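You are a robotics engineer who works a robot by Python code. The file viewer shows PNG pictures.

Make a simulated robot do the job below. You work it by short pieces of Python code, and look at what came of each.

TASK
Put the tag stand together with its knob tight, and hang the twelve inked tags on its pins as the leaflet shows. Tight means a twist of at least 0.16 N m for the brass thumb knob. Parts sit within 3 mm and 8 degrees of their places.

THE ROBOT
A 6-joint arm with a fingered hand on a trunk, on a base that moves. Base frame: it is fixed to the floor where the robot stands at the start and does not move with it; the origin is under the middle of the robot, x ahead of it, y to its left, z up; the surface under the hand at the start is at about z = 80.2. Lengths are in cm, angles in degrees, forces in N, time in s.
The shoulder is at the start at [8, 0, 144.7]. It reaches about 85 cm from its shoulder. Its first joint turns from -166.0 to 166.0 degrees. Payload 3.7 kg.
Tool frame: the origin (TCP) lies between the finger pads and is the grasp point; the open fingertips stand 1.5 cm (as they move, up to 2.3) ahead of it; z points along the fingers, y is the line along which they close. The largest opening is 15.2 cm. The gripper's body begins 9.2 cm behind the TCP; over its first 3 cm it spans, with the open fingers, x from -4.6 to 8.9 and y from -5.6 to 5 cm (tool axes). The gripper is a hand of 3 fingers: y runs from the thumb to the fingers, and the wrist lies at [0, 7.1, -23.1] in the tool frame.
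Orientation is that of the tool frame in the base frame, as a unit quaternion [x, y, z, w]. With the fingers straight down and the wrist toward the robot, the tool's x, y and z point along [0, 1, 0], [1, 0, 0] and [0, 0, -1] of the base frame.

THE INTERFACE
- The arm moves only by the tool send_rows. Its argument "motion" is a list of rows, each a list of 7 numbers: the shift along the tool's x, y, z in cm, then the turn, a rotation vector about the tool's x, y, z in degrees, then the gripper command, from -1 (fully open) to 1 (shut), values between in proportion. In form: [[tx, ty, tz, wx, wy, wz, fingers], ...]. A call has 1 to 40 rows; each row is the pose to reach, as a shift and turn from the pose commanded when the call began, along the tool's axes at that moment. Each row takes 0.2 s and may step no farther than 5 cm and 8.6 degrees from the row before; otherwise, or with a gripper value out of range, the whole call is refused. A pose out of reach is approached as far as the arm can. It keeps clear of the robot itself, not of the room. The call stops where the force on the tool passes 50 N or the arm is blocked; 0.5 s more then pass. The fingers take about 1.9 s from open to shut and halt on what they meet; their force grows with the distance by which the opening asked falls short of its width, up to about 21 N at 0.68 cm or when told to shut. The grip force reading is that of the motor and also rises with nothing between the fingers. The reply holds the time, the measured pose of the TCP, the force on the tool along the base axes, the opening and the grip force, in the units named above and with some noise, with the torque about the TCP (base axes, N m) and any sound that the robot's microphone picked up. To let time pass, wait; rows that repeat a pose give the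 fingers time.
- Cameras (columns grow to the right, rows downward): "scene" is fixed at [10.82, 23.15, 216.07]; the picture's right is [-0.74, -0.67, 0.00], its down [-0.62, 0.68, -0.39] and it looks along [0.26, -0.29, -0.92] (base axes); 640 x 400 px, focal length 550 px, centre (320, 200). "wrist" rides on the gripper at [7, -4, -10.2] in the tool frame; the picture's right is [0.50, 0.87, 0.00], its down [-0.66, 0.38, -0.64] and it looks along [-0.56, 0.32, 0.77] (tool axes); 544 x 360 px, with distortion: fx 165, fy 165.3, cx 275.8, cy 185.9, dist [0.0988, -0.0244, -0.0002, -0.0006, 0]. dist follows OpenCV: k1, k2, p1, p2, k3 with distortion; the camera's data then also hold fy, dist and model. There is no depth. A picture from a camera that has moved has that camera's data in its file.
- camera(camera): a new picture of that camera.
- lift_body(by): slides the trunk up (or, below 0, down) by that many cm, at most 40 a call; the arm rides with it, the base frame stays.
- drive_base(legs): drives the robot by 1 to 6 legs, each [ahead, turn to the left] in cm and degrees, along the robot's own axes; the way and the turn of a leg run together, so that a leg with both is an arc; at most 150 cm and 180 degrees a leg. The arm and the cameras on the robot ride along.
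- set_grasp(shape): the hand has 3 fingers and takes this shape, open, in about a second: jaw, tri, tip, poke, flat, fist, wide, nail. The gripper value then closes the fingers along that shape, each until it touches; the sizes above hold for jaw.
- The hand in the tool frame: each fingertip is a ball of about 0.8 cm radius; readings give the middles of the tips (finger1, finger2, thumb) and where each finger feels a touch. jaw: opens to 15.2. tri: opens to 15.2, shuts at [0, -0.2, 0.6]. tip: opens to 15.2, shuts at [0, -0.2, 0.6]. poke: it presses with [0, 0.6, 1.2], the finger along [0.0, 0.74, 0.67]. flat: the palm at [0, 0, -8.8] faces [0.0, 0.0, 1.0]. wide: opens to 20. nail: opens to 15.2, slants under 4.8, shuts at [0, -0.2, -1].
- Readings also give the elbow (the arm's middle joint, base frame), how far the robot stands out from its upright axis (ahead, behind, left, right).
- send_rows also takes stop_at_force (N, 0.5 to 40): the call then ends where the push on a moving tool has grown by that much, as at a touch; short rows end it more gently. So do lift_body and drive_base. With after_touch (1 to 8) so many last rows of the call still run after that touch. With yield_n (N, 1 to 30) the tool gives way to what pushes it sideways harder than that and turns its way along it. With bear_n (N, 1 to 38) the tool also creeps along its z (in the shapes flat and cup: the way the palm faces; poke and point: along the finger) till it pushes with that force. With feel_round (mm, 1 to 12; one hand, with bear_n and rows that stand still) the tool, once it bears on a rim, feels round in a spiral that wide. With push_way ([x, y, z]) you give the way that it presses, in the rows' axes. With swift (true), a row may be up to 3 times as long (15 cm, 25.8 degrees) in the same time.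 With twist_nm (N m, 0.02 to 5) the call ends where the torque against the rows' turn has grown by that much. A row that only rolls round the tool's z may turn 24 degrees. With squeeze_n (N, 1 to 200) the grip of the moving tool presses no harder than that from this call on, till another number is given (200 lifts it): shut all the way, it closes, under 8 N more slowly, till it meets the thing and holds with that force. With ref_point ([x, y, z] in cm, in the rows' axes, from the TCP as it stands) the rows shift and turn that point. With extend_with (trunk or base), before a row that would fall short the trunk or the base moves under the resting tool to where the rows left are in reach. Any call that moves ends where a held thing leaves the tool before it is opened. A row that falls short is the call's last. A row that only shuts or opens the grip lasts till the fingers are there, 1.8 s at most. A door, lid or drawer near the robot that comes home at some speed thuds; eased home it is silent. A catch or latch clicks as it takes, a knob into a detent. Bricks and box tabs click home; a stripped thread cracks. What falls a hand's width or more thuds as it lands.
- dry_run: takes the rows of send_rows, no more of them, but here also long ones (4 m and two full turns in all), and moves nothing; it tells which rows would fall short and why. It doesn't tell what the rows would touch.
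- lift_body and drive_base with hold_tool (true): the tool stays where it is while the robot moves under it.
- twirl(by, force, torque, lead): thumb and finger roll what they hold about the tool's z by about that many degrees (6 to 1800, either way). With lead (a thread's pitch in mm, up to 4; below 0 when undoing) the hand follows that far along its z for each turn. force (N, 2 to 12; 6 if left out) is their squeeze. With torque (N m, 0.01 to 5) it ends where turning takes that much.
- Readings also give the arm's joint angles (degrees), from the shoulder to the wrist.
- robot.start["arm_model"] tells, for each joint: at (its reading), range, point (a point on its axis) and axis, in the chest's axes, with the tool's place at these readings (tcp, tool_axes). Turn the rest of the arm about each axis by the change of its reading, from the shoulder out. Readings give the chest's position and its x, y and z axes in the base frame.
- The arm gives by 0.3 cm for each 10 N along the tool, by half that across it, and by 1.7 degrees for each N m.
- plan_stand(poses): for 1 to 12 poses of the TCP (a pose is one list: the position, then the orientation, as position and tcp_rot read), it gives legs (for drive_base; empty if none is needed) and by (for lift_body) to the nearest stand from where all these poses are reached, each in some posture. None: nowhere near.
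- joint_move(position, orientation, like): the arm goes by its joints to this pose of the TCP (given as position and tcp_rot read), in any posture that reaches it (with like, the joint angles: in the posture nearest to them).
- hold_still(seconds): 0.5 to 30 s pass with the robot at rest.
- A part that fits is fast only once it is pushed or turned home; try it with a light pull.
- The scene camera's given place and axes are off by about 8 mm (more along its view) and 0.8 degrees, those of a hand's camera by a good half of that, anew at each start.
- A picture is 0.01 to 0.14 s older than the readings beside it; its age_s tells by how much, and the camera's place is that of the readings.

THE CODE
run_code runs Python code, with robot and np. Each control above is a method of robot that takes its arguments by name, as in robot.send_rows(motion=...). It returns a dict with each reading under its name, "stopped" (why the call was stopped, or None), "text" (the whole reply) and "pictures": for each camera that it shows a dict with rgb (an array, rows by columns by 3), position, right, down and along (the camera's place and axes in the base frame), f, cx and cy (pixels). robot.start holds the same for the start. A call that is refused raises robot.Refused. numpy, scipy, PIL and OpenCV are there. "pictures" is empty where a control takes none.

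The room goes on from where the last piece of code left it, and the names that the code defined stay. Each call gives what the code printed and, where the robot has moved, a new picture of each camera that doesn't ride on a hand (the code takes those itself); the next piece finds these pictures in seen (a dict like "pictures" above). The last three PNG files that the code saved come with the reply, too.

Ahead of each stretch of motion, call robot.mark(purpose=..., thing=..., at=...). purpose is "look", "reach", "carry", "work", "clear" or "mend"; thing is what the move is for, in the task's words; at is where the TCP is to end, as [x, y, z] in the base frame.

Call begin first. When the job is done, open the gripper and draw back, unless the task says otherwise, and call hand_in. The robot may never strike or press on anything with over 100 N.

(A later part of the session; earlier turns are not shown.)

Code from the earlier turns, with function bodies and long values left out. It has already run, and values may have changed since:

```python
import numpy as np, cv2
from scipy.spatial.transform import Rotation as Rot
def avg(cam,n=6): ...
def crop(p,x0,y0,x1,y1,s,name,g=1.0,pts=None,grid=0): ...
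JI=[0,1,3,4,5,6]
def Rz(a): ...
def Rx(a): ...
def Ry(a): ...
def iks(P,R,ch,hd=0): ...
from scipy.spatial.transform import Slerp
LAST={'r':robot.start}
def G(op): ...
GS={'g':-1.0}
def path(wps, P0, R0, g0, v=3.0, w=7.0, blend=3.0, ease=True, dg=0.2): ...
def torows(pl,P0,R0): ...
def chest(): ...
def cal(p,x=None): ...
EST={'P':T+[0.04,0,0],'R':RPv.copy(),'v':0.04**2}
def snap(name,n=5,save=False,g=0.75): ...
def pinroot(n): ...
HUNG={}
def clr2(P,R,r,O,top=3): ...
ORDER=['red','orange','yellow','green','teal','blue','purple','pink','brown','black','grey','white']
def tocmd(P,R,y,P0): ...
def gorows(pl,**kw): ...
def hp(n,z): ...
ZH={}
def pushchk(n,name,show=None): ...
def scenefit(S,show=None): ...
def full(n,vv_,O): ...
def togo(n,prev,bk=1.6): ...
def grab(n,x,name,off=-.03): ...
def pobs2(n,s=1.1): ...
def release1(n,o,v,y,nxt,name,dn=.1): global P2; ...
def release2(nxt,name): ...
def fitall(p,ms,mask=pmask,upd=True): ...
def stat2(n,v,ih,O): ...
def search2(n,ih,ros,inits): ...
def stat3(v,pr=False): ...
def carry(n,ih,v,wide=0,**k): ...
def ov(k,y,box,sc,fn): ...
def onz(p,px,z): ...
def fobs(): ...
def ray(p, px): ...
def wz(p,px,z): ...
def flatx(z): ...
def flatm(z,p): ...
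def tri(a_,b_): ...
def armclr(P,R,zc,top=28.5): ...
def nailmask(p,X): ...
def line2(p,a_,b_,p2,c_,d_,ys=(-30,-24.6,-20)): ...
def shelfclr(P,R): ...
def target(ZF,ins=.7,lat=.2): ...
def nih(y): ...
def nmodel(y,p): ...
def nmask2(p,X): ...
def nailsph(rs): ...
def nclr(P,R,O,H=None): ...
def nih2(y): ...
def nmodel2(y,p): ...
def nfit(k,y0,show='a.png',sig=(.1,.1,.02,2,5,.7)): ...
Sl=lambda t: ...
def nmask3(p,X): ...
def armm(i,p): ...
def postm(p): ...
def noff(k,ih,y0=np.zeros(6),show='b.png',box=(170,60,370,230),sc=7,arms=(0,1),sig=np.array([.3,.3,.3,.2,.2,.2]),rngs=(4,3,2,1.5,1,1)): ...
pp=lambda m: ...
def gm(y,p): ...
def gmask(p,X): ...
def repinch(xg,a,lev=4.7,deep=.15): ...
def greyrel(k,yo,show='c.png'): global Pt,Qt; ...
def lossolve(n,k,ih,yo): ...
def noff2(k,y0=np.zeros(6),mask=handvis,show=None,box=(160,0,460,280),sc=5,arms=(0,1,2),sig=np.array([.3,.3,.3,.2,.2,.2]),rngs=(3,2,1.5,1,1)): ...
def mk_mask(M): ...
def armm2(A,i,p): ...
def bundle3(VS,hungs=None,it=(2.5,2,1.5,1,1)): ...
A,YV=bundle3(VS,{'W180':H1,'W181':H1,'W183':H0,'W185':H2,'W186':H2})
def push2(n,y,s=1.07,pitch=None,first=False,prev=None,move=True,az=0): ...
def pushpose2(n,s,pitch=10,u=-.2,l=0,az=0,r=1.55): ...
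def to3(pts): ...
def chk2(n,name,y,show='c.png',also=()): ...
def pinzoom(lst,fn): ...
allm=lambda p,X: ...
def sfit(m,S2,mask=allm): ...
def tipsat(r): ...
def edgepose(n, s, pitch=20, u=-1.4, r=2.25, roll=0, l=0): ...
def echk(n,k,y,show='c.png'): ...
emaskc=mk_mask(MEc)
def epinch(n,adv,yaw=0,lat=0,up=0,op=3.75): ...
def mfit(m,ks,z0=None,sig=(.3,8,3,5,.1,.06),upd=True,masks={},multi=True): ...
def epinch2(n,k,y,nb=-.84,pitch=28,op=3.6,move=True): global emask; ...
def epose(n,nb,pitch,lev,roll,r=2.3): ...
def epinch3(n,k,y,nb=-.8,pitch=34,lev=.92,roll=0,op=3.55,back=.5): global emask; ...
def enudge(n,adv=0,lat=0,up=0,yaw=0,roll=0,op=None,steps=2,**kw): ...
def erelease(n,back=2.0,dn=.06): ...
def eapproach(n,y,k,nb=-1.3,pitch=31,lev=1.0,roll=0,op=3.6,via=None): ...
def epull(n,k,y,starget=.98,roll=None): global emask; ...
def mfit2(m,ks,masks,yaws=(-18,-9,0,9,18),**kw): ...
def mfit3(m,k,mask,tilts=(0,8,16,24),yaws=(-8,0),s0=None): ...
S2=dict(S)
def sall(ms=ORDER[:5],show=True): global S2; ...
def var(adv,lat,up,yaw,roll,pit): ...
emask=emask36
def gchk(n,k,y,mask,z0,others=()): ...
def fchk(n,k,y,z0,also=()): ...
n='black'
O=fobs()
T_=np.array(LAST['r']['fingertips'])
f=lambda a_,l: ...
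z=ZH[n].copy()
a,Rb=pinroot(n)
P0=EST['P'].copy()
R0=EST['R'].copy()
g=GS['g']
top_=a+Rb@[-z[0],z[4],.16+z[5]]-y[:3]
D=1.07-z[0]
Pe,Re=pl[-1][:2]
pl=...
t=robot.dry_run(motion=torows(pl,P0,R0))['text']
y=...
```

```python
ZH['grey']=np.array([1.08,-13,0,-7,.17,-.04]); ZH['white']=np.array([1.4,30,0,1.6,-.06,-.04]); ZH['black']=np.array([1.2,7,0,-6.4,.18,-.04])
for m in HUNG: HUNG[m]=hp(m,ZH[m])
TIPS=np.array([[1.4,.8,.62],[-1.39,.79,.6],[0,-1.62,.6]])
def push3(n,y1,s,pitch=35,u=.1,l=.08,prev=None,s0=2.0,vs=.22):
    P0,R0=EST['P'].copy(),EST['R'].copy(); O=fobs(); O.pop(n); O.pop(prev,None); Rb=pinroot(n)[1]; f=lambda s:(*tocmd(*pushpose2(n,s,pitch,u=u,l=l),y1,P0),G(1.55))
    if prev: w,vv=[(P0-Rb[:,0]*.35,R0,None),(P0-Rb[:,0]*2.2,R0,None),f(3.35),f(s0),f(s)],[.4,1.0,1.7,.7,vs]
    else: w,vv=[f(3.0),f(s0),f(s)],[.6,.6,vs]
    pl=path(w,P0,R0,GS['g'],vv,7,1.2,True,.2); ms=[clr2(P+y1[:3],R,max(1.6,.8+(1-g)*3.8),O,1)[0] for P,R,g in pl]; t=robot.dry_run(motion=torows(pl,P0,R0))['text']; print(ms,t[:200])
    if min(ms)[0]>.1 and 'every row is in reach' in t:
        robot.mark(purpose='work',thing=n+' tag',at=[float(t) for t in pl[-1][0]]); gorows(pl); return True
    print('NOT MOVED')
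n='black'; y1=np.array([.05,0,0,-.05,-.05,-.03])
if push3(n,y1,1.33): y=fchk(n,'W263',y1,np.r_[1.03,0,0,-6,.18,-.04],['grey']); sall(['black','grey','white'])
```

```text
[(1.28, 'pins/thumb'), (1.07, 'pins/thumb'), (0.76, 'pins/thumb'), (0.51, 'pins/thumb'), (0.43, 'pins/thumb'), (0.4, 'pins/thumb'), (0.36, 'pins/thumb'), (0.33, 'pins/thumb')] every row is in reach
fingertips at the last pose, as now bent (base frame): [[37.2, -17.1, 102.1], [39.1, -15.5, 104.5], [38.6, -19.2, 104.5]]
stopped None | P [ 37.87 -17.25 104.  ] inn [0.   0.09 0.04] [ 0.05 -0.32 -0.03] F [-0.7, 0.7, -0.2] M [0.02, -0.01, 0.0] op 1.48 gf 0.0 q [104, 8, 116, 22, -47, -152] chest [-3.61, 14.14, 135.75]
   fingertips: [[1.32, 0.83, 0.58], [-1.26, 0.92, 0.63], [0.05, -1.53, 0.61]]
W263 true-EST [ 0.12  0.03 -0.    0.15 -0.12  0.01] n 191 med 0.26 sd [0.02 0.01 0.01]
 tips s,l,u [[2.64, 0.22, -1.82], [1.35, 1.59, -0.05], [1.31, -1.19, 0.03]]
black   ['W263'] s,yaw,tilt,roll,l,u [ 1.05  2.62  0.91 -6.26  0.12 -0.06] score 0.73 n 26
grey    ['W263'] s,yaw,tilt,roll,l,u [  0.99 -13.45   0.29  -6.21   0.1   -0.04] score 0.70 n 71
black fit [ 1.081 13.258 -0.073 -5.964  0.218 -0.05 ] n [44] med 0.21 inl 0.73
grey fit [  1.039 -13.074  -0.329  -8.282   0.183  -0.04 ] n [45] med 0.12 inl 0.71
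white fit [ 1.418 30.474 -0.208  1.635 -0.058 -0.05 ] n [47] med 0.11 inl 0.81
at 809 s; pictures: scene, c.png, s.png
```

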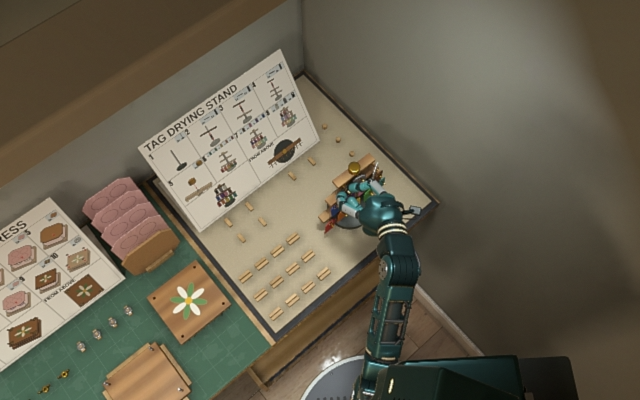

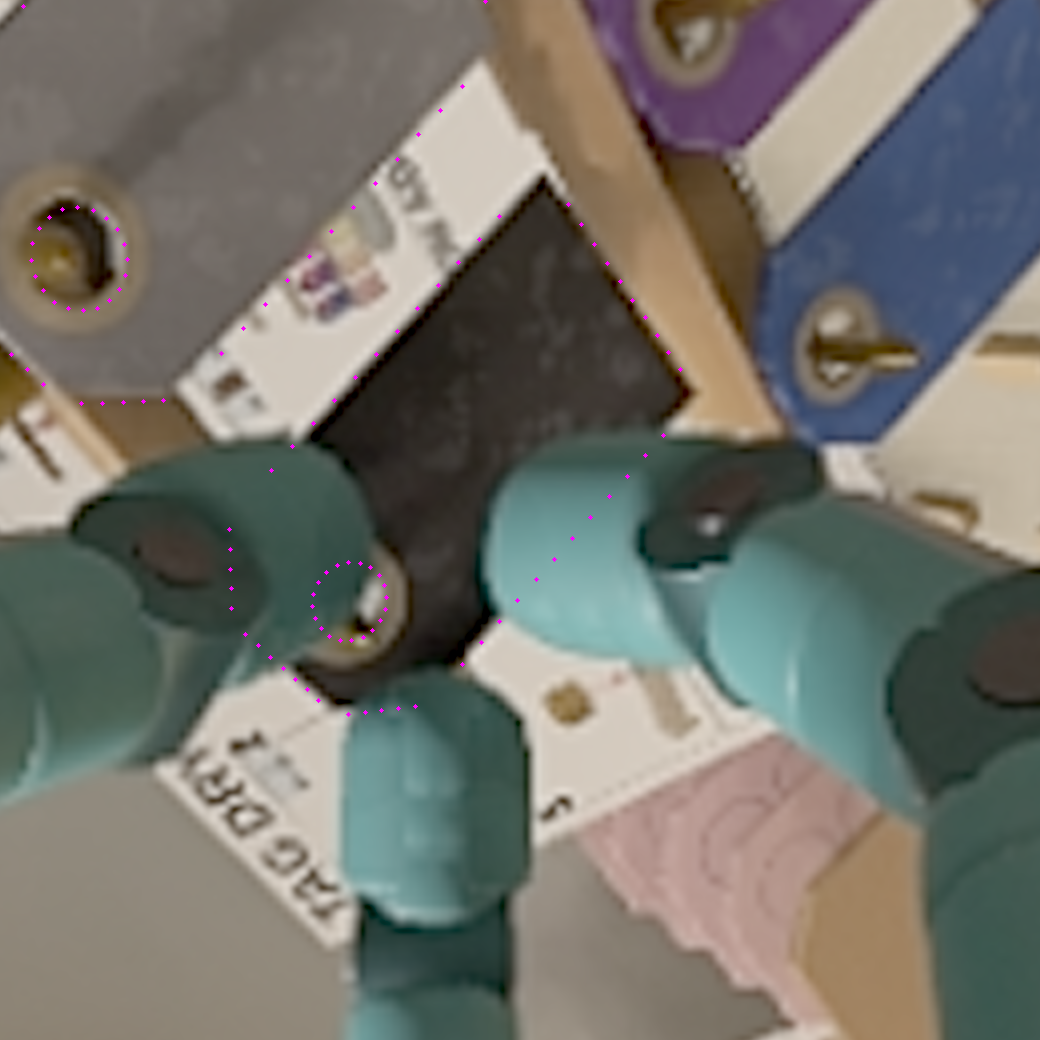

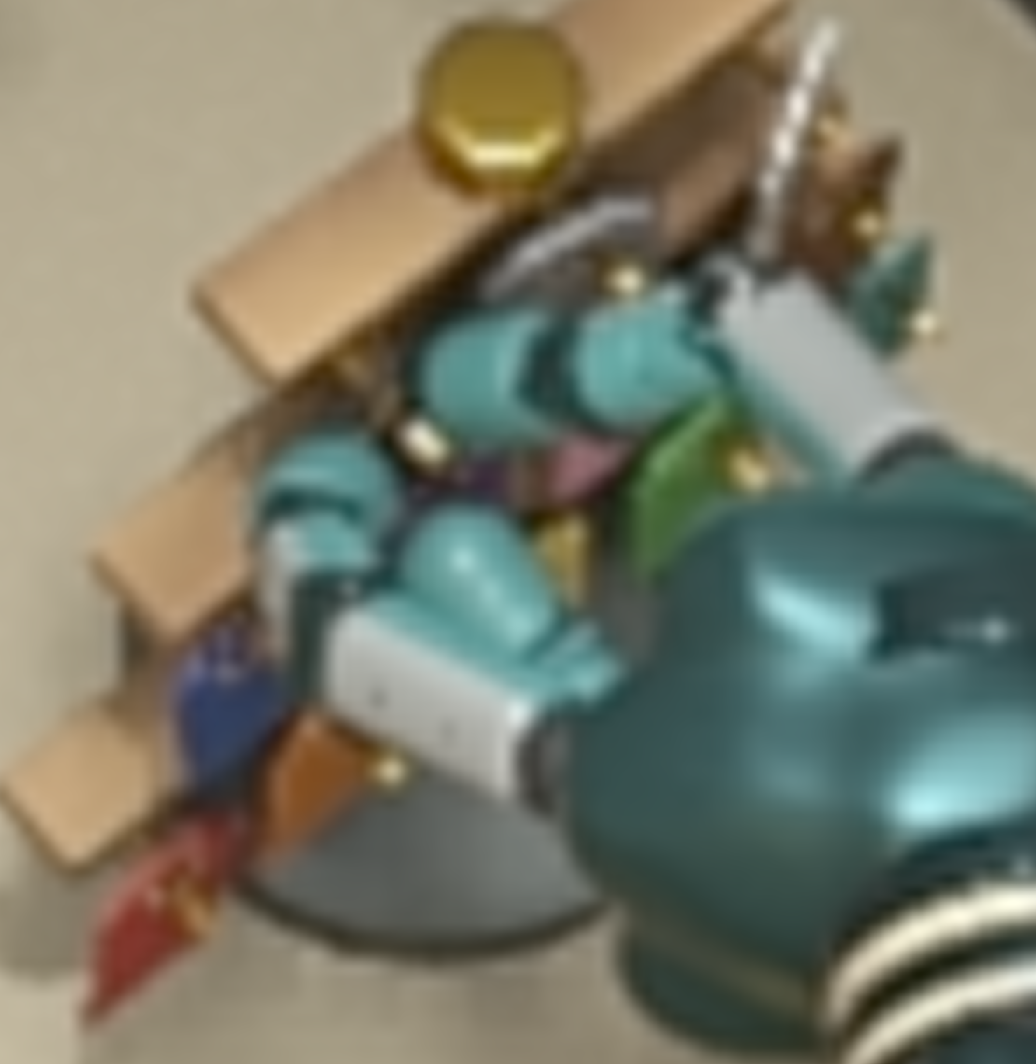

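```python
TIPS=.5*TIPS+.5*np.array(LAST['r']['fingertips']); n='grey'; y1=np.array([.08,.02,0,0,-.08,0])
if push3(n,y1,1.3,prev='black',l=.05): y=fchk(n,'W264',y1,np.r_[1.0,-2,0,-6,.18,-.04],['black','white']); sall(['black','grey','white'])
```

```text
[(0.32, 'pins/thumb'), (0.48, 'pins/thumb'), (1.12, 'pins/thumb'), (1.13, 'pins/f2'), (1.06, 'pins/thumb'), (1.1, 'pins/thumb'), (0.93, 'pins/thumb'), (0.58, 'pins/thumb'), (0.48, 'pins/thumb'), (0.46, 'pins/thumb'), (0.4, 'pins/thumb'), (0.37, 'pins/thumb')] every row is in reach
fingertips at the last pose, as now bent (base frame): [[36.7, -21.6, 102.4], [38.3, -20.4, 104.4], [37.9, -23.2, 104.3]]
stopped None | P [ 37.14 -21.69 104.02] inn [-0.06 -0.   -0.05] [ 0.14  0.27 -0.15] F [-0.4, -0.1, -0.1] M [-0.01, 0.0, 0.01] op 1.48 gf 0.0 q [109, 14, 109, 27, -47, -157] chest [-3.61, 14.14, 135.75]
   fingertips: [[1.41, 0.81, 0.59], [-1.38, 0.72, 0.6], [0.05, -1.53, 0.61]]
W264 true-EST [-0.03  0.02 -0.02 -0.01  0.03 -0.11] n 226 med 0.29 sd [0.03 0.01 0.01]
 tips s,l,u [[2.82, 0.02, -1.86], [1.38, 1.32, 0.14], [1.46, -1.34, 0.04]]
grey    ['W264'] s,yaw,tilt,roll,l,u [ 1.12 -2.64  0.48 -7.32  0.15 -0.05] score 0.52 n 29
black   ['W264'] s,yaw,tilt,roll,l,u [ 0.96 10.56  1.03 -5.84  0.12 -0.03] score 0.80 n 18
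white   ['W264'] s,yaw,tilt,roll,l,u [ 1.5  31.25  0.73  0.15 -0.11 -0.02] score 0.56 n 71
black fit [ 1.164  8.26   0.479 -6.026  0.202 -0.047] n [48] med 0.24 inl 0.62
grey fit [ 1.055  0.801 -0.276 -6.331  0.274 -0.053] n [49] med 0.18 inl 0.88
white fit [ 1.39  28.484  0.153  1.717 -0.049 -0.051] n [46] med 0.24 inl 0.65
at 812 s; pictures: scene, c.png, s.png
```

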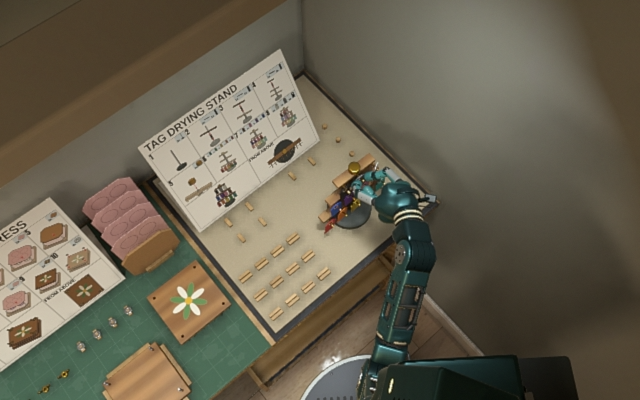

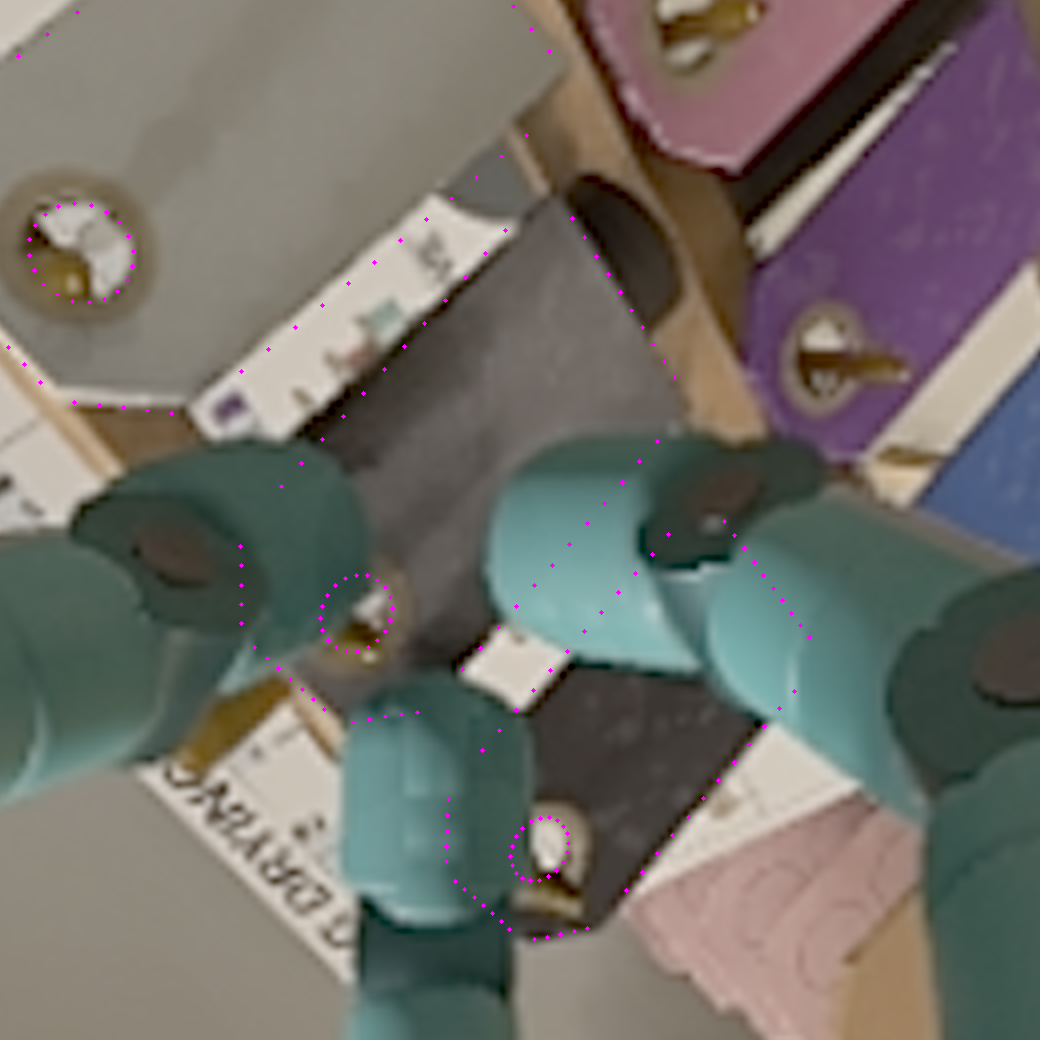

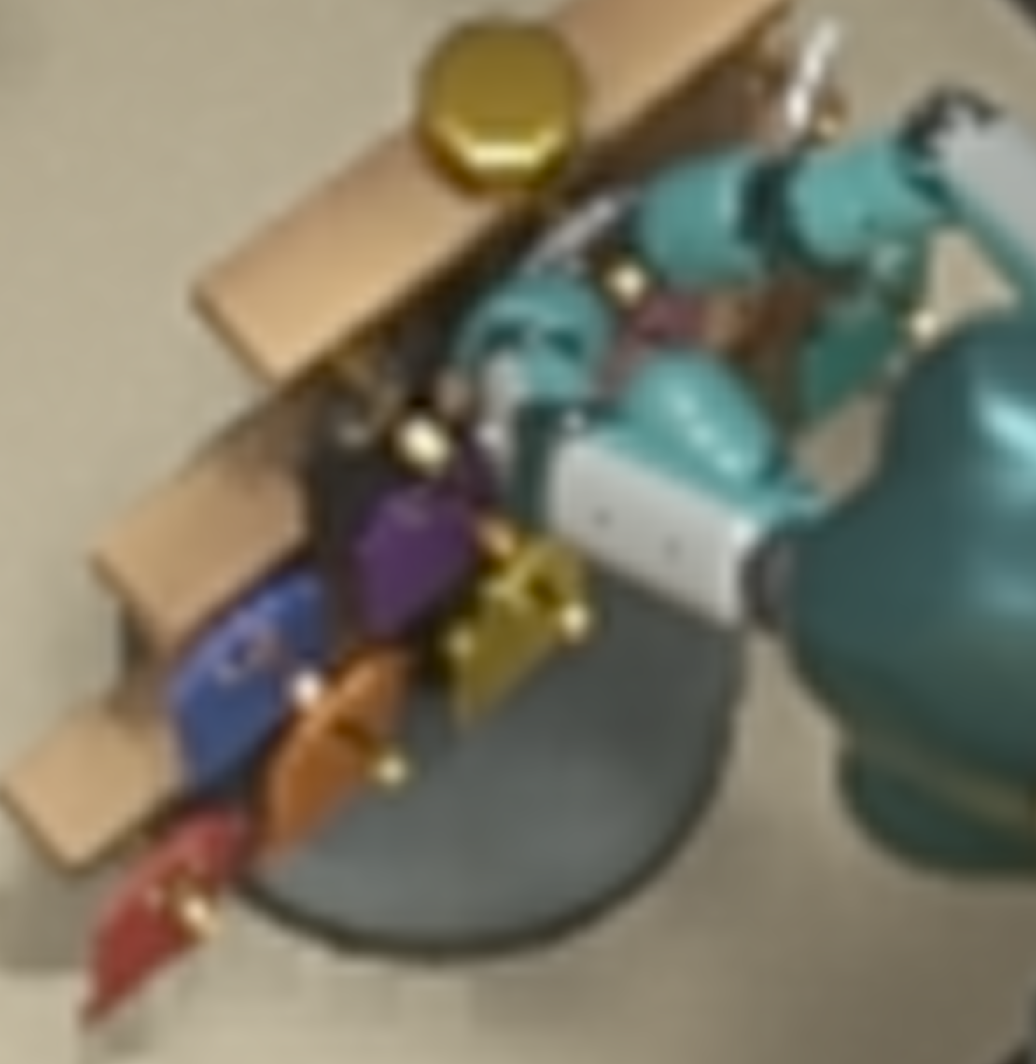

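```python
TIPS=.5*TIPS+.5*np.array(LAST['r']['fingertips']); n='white'; y1=np.array([.03,0,0,0,-.03,-.05])
if push3(n,y1,1.33,pitch=38,prev='grey',l=-.05,s0=2.6,vs=.22): y=fchk(n,'W265',y1,np.r_[1.03,2,0,1.5,-.05,-.04],['grey','black']); sall(['black','grey','white'])
```

```text
[(0.48, 'pins/f2'), (0.62, 'pins/f2'), (1.16, 'pins/f2'), (1.14, 'pins/f2'), (1.08, 'pins/thumb'), (1.11, 'pins/thumb'), (0.98, 'pins/f2'), (0.73, 'pins/f2'), (0.62, 'pins/f2'), (0.54, 'pins/f2'), (0.48, 'pins/f2'), (0.45, 'pins/f2'), (0.4, 'pins/f2'), (0.37, 'pins/f2')] every row is in reach
fingertips at the last pose, as now bent (base frame): [[36.0, -26.0, 102.4], [37.6, -24.8, 104.4], [37.2, -27.6, 104.3]]
stopped None | P [ 36.44 -26.13 104.07] inn [ 0.   -0.09 -0.01] [-0.09 -0.05  0.09] F [-0.3, -0.1, 0.7] M [-0.01, -0.01, 0.02] op 1.48 gf 0.1 q [112, 21, 100, 32, -49, -163] chest [-3.61, 14.13, 135.75]
   fingertips: [[1.41, 0.81, 0.59], [-1.38, 0.72, 0.6], [0.05, -1.53, 0.61]]
W265 true-EST [ 0.   -0.05  0.01  0.   -0.18 -0.09] n 211 med 0.26 sd [0.03 0.02 0.01]
 tips s,l,u [[2.82, -0.15, -1.77], [1.31, 1.18, 0.17], [1.35, -1.48, 0.07]]
white   ['W265'] s,yaw,tilt,roll,l,u [ 0.89  2.38  0.54  0.26 -0.1  -0.06] score 0.59 n 25
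grey    ['W265'] s,yaw,tilt,roll,l,u [ 0.91  6.45  0.47 -6.19  0.15 -0.02] score 0.73 n 19
black   ['W265'] s,yaw,tilt,roll,l,u [ 1.12  3.28  0.71 -6.18  0.12 -0.06] score 0.64 n 59
black fit [ 1.265  8.047  0.481 -5.537  0.228 -0.051] n [50] med 0.21 inl 0.58
grey fit [ 1.089  0.601  0.584 -7.608  0.229 -0.046] n [51] med 0.12 inl 0.8
white fit [ 1.028  3.007  0.158 -0.468 -0.027 -0.047] n [46] med 0.44 inl 0.59
at 815 s; pictures: scene, c.png, s.png
```

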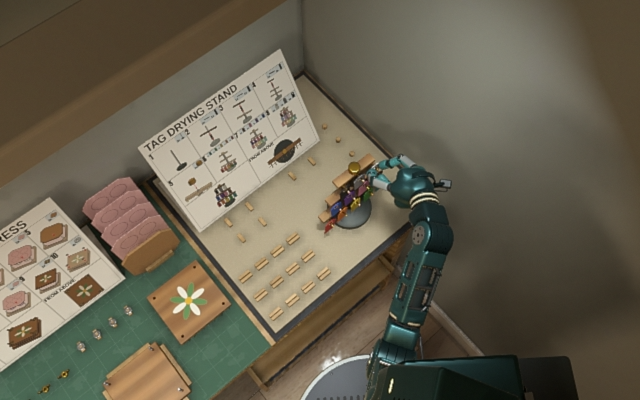

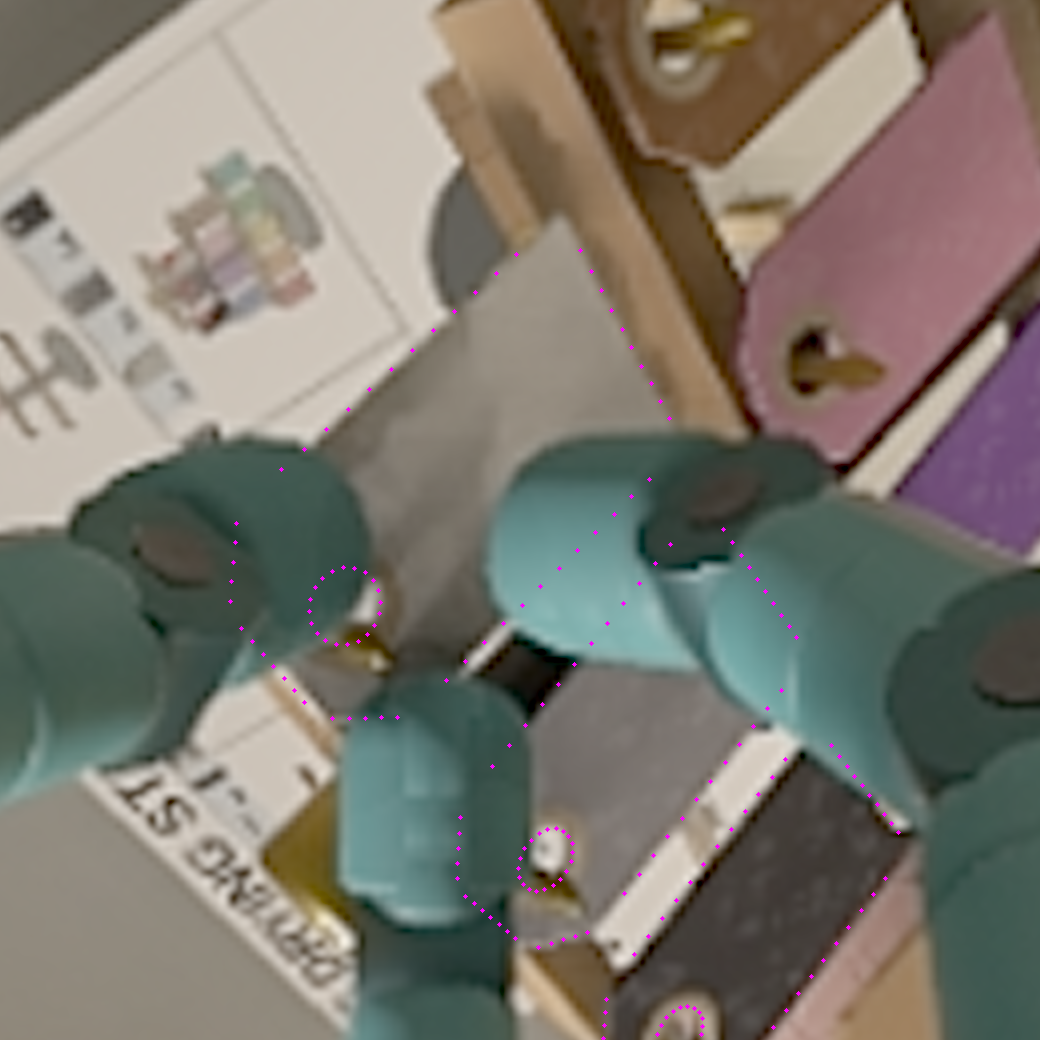

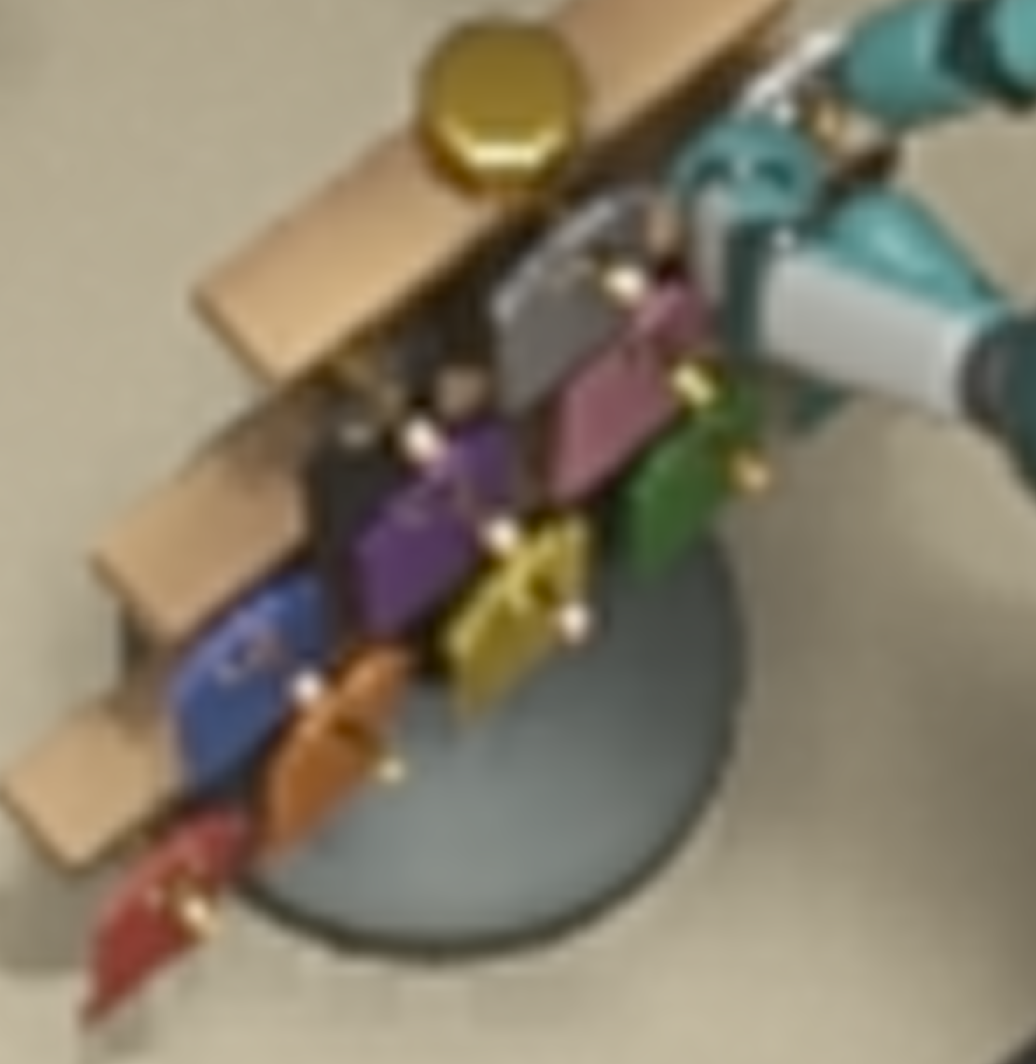

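```python
ZH['white']=np.array([.95,2.5,0,0,-.05,-.04]); ZH['black']=np.array([1.12,3.3,0,-6.1,.15,-.04]); ZH['grey']=np.array([1.07,0,0,-6.5,.18,-.04])
for m in HUNG: HUNG[m]=hp(m,ZH[m])
Rb=pinroot('white')[1]; P0,R0=EST['P'].copy(),EST['R'].copy(); c,h=chest(); Re=Rb@Rz(-12)@Ry(6)@Rb.T@R0; Pe=P0+Rb@[-7.0,6.5,-1.0]
wps=[(P0-Rb[:,0]*.35,R0,None),(P0-Rb[:,0]*2.6,R0,None),(P0+Rb@[-5,2.2,0],Slerp([0,1],Rot.from_matrix([R0,Re]))(.4).as_matrix(),G(5)),(Pe,Re,-1)]
pl=path(wps,P0,R0,GS['g'],[.4,1.1,2,1.8],7,1.5,True,.25); O=fobs()
print([clr2(P+y[:3],R,max(1.6,.8+(1-g)*3.8),O,1)[0] for P,R,g in pl]); t=robot.dry_run(motion=torows(pl,P0,R0))['text']; print(t,Pe); print([[np.round(q[JI]).astype(int).tolist() for q in iks(P,R,c,h) if q[5]<0] for P,R,g in pl[::2]])
```

```text
[(0.34, 'pins/f2'), (0.48, 'pins/f2'), (1.11, 'pins/f2'), (2.06, 'pins/thumb'), (2.72, 'pins/f2'), (3.21, 'pins/f2'), (3.59, 'pins/f2'), (3.05, 'pins/f2'), (2.99, 'pins/f2'), (3.4, 'pins/f2'), (4.07, 'pins/f2'), (4.27, 'black/f2')]
every row is in reach
fingertips at the last pose, as now bent (base frame): [[30.0, -18.3, 101.5], [32.0, -17.6, 103.3], [31.0, -20.2, 103.2]] [ 30.59385448 -18.57288543 103.07151419]
[[[112, 21, 100, 32, -49, -163]], [[114, 19, 102, 34, -51, -164]], [[115, 15, 110, 28, -54, -160]], [[113, 12, 117, 21, -56, -154]], [[111, 9, 121, 15, -57, -150]], [[109, 6, 125, 9, -58, -146]]]
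at 815 s; pictures: scene
```

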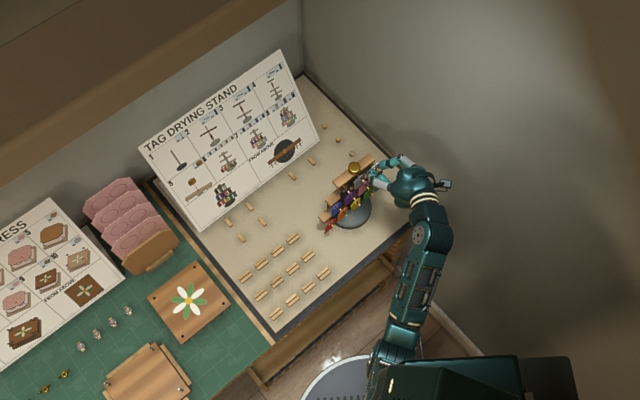

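```python
Pe=P0+Rb@[-10.5,5.0,-.5]
wps=[(P0-Rb[:,0]*.35,R0,None),(P0-Rb[:,0]*2.6,R0,None),(P0+Rb@[-5.8,1.8,0],Slerp([0,1],Rot.from_matrix([R0,Re]))(.4).as_matrix(),G(5)),(Pe,Re,-1)]
pl=path(wps,P0,R0,GS['g'],[.4,1.1,2,1.8],7,1.5,True,.25); ms=[clr2(P+y[:3],R,max(1.6,.8+(1-g)*3.8),O,1)[0] for P,R,g in pl]; t=robot.dry_run(motion=torows(pl,P0,R0))['text']; print(ms,t,Pe); print([np.round(q[JI]).astype(int).tolist() for q in iks(Pe,Re,c,h) if q[5]<0])
if 'every row is in reach' in t and min(ms)[0]>.2:
    robot.mark(purpose='clear',thing='white tag',at=[float(t) for t in Pe]); r=gorows(pl); snap('W266',8,True); x=scenefit(cal(avg('scene',16))); sall(ORDER,show=False); crop(S2,312,150,395,240,12,'s.png',g=.7)
```

```text
[(0.34, 'pins/f2'), (0.48, 'pins/f2'), (1.11, 'pins/f2'), (2.22, 'pins/thumb'), (3.28, 'pins/f2'), (4.08, 'pins/f2'), (4.81, 'pins/f2'), (5.1, 'pins/f2'), (5.29, 'pins/f2'), (5.68, 'pins/f2'), (6.17, 'pins/f2'), (6.39, 'pins/f2')] every row is in reach
fingertips at the last pose, as now bent (base frame): [[26.3, -19.2, 102.0], [28.4, -18.5, 103.8], [27.4, -21.1, 103.7]] [ 26.89586297 -19.48110281 103.57151419]
[[116, 5, 127, 16, -61, -151]]
stopped None | P [ 26.89 -19.42 103.62] inn [-0.    0.1   0.07] [0.1  0.07 0.2 ] F [0.5, -0.7, -0.1] M [-0.01, -0.01, -0.01] op 9.65 gf 0.2 q [116, 5, 127, 16, -62, -152] chest [-3.62, 14.13, 135.75]
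   fingertips: [[4.84, 2.76, 0.68], [-4.8, 2.74, 0.71], [0.01, -5.59, 0.78]]
fit [ 0.024 -0.068  1.072 -0.282 -0.536] n [267] med 0.34 inl 0.66
yaws [-8.33 -8.24 -8.05]
red fit [ 1.046  1.556  0.174  4.471 -0.178 -0.048] n [50] med 0.16 inl 0.84
orange fit [ 0.718  4.916  0.259  4.506 -0.172 -0.05 ] n [44] med 0.13 inl 0.95
yellow fit [ 0.982  2.209  0.594 -4.564  0.206 -0.054] n [50] med 0.06 inl 0.94
green fit [ 1.007  2.245  0.603 -5.123  0.177 -0.051] n [50] med 0.13 inl 0.82
teal fit [ 0.916  1.504 -0.005 -5.318  0.208 -0.054] n [47] med 0.12 inl 0.85
blue fit [ 0.771 -0.332  0.855 -2.849  0.125 -0.052] n [50] med 0.12 inl 0.9
purple fit [ 0.888 -5.696  0.026 -4.612  0.169 -0.049] n [50] med 0.25 inl 0.78
pink fit [ 0.967  1.352  0.105 -1.244  0.066 -0.051] n [44] med 0.14 inl 0.93
brown fit [ 1.11  -3.271  0.341  1.679 -0.011 -0.055] n [45] med 0.29 inl 0.82
black fit [ 1.218  8.339  0.923 -5.558  0.211 -0.049] n [48] med 0.27 inl 0.69
grey fit [ 1.092  0.875  0.578 -6.861  0.207 -0.047] n [51] med 0.1 inl 0.75
white fit [ 1.067  2.735  1.202 -0.55  -0.039 -0.043] n [45] med 0.14 inl 0.96
at 818 s; pictures: scene, W266.png, s.png
```

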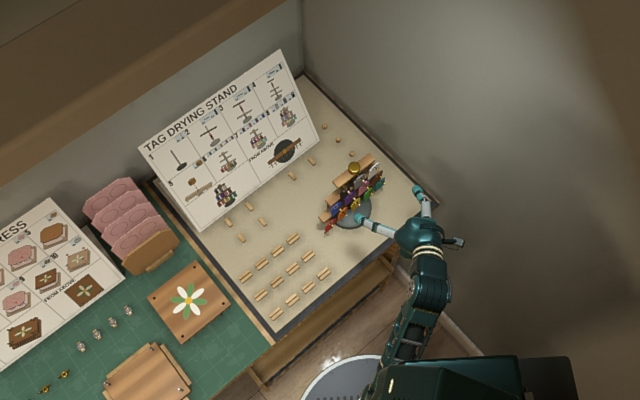

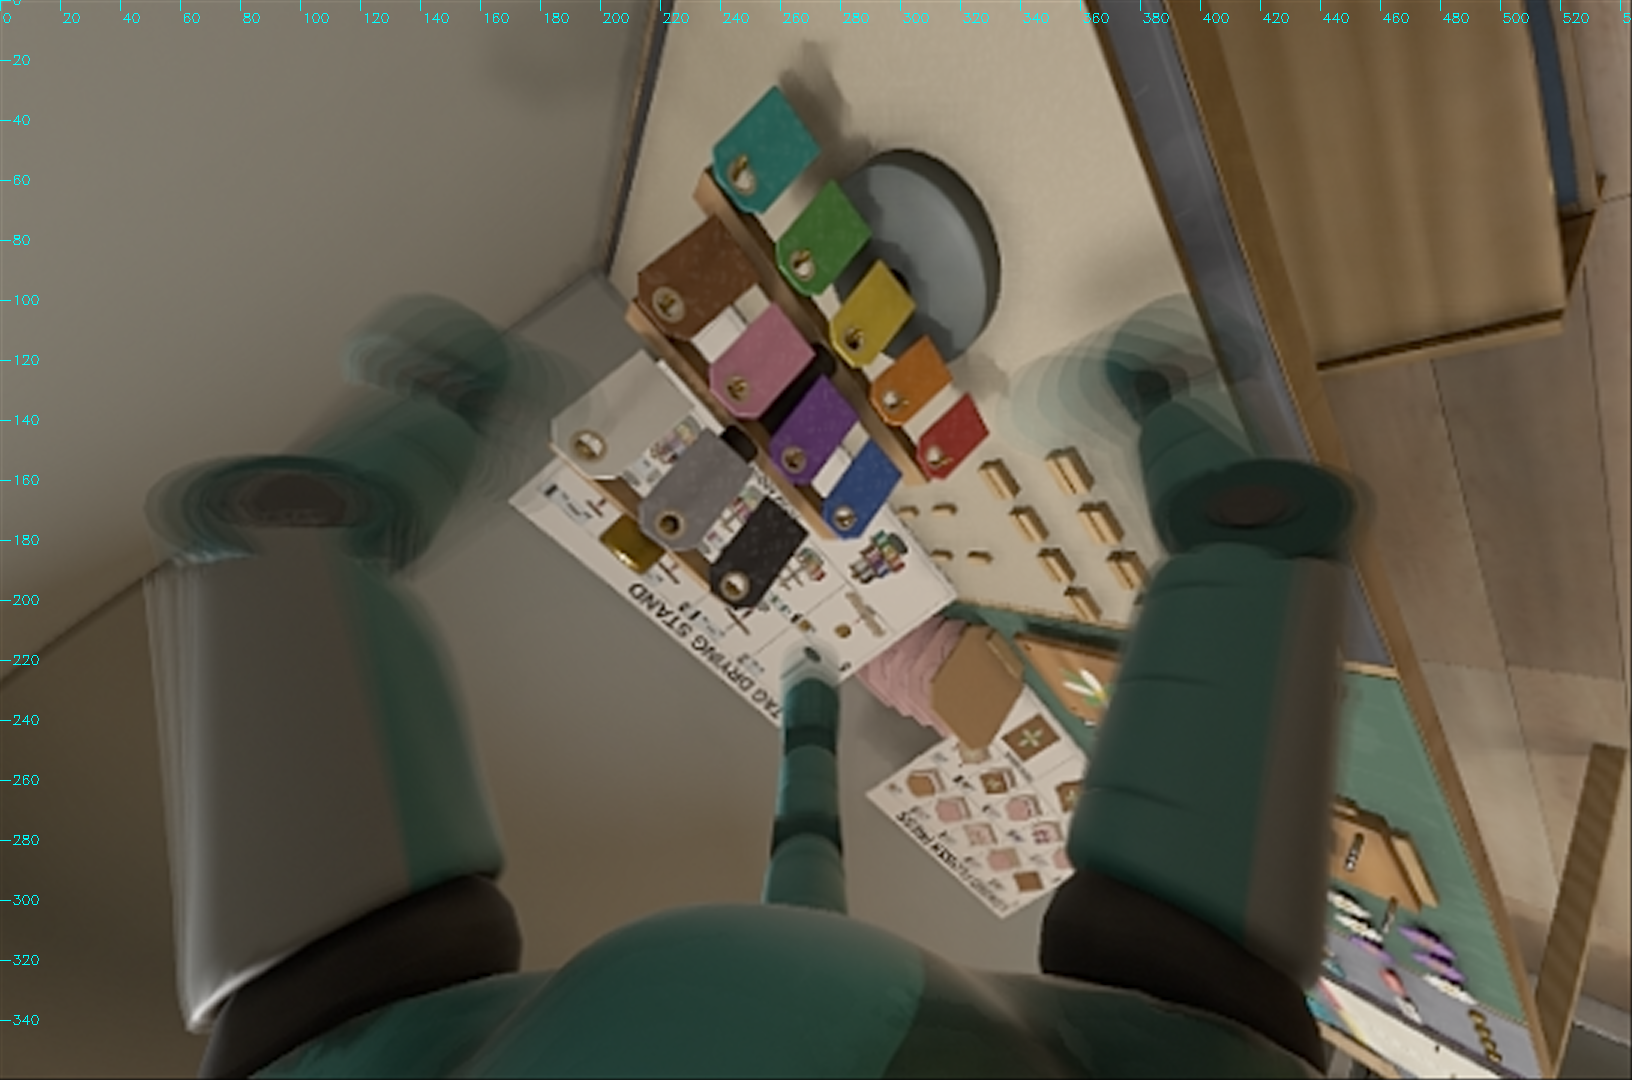

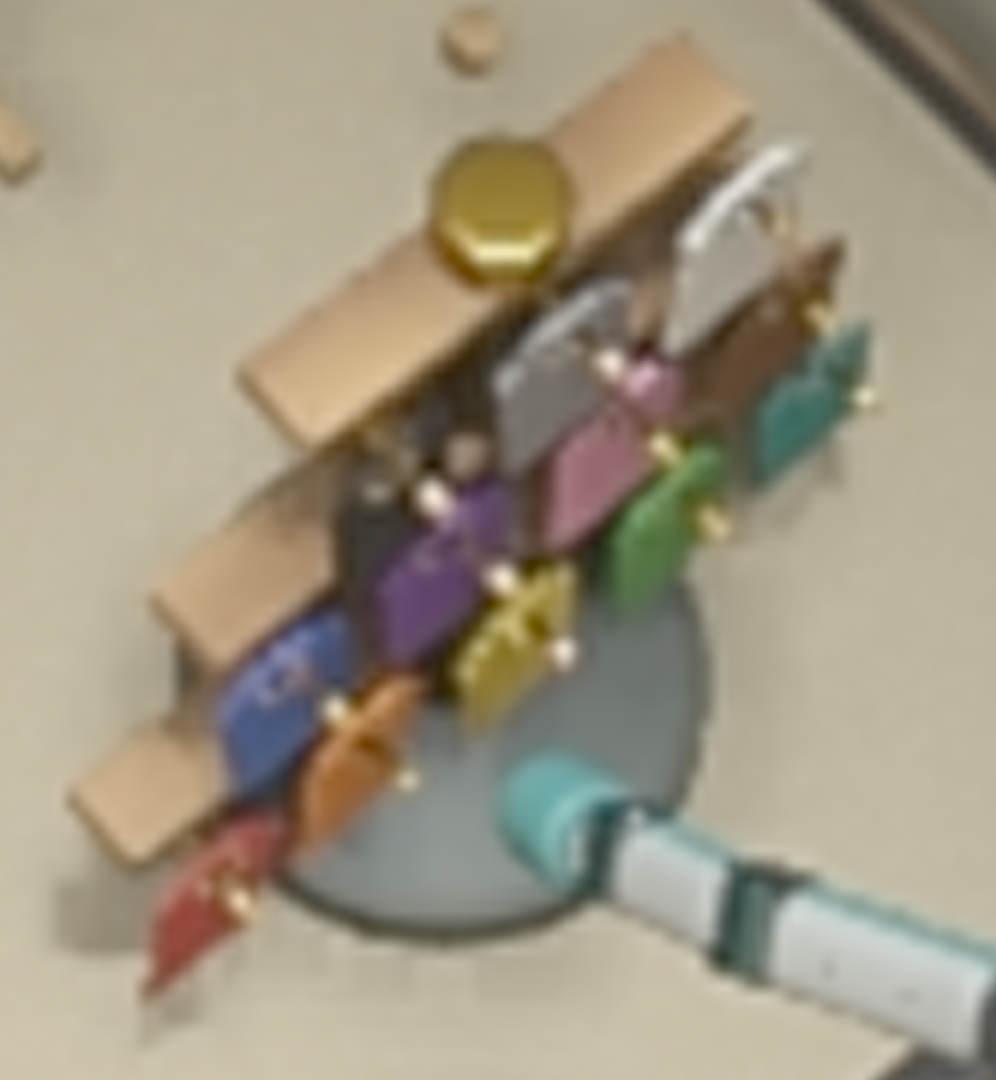

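```python
from PIL import Image
import numpy as np
r1 = robot.camera(camera='wrist')
r2 = robot.camera(camera='scene')
w = r1['pictures']['wrist']['rgb']
s = r2['pictures']['scene']['rgb']
Image.fromarray(np.asarray(w).astype('uint8')).resize((544*3,360*3), Image.LANCZOS).save('final_wrist.png')
Image.fromarray(np.asarray(s).astype('uint8')).resize((640*2,400*2), Image.LANCZOS).save('final_scene.png')
print(r1['text'])
```

```text
taken
at 818 s; pictures: final_wrist.png, final_scene.png
```

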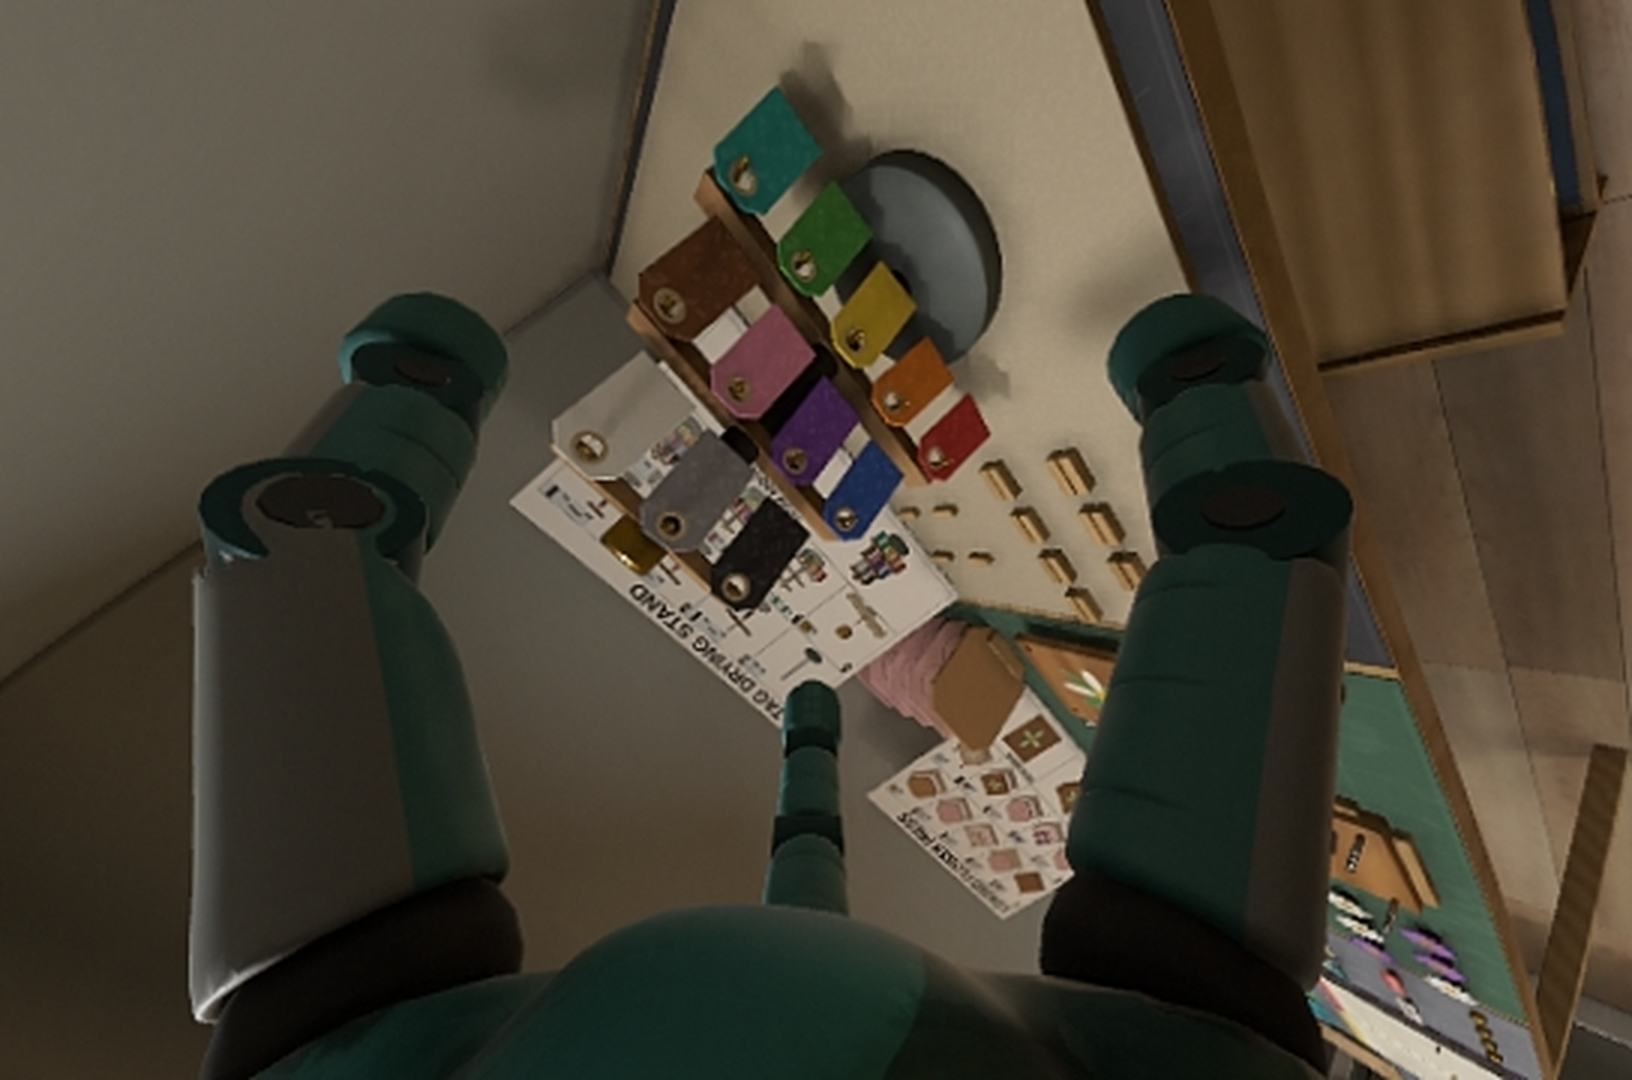

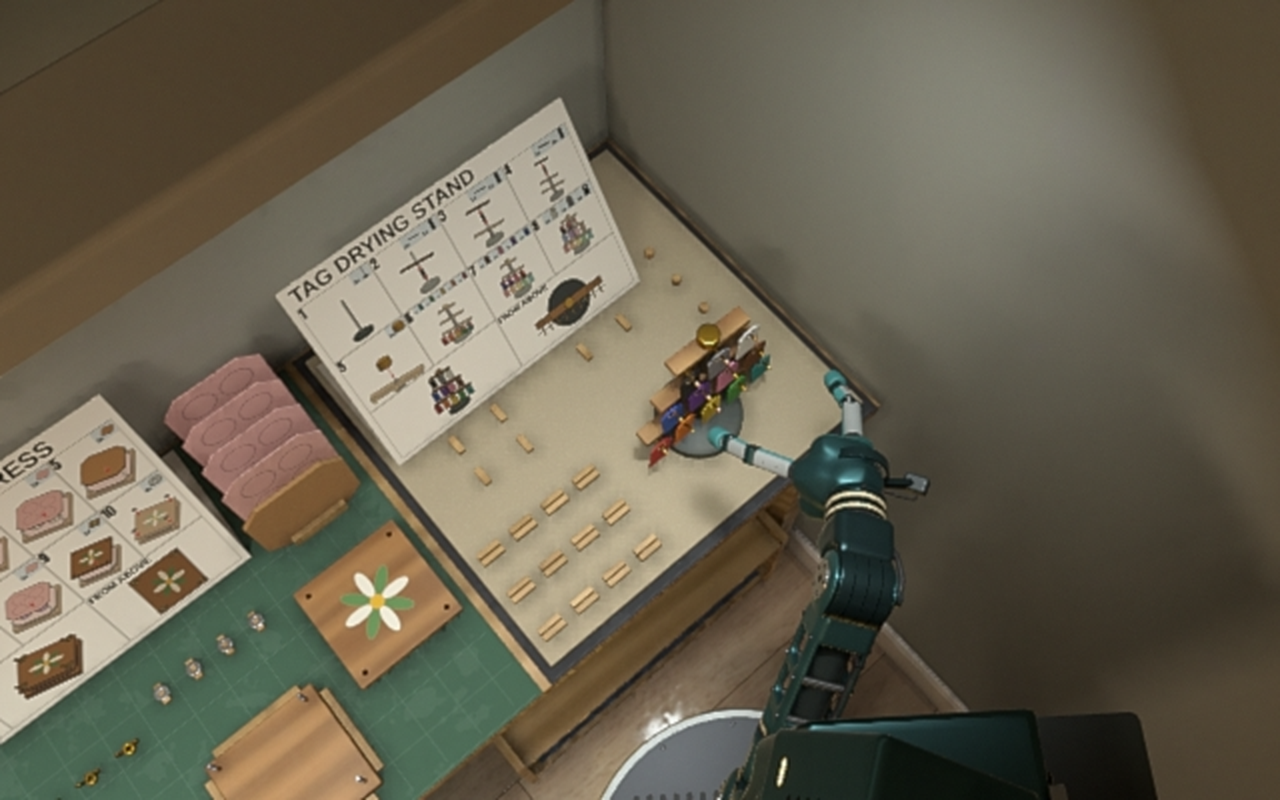

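Request:
hand_in()

```text
Handed in.
```

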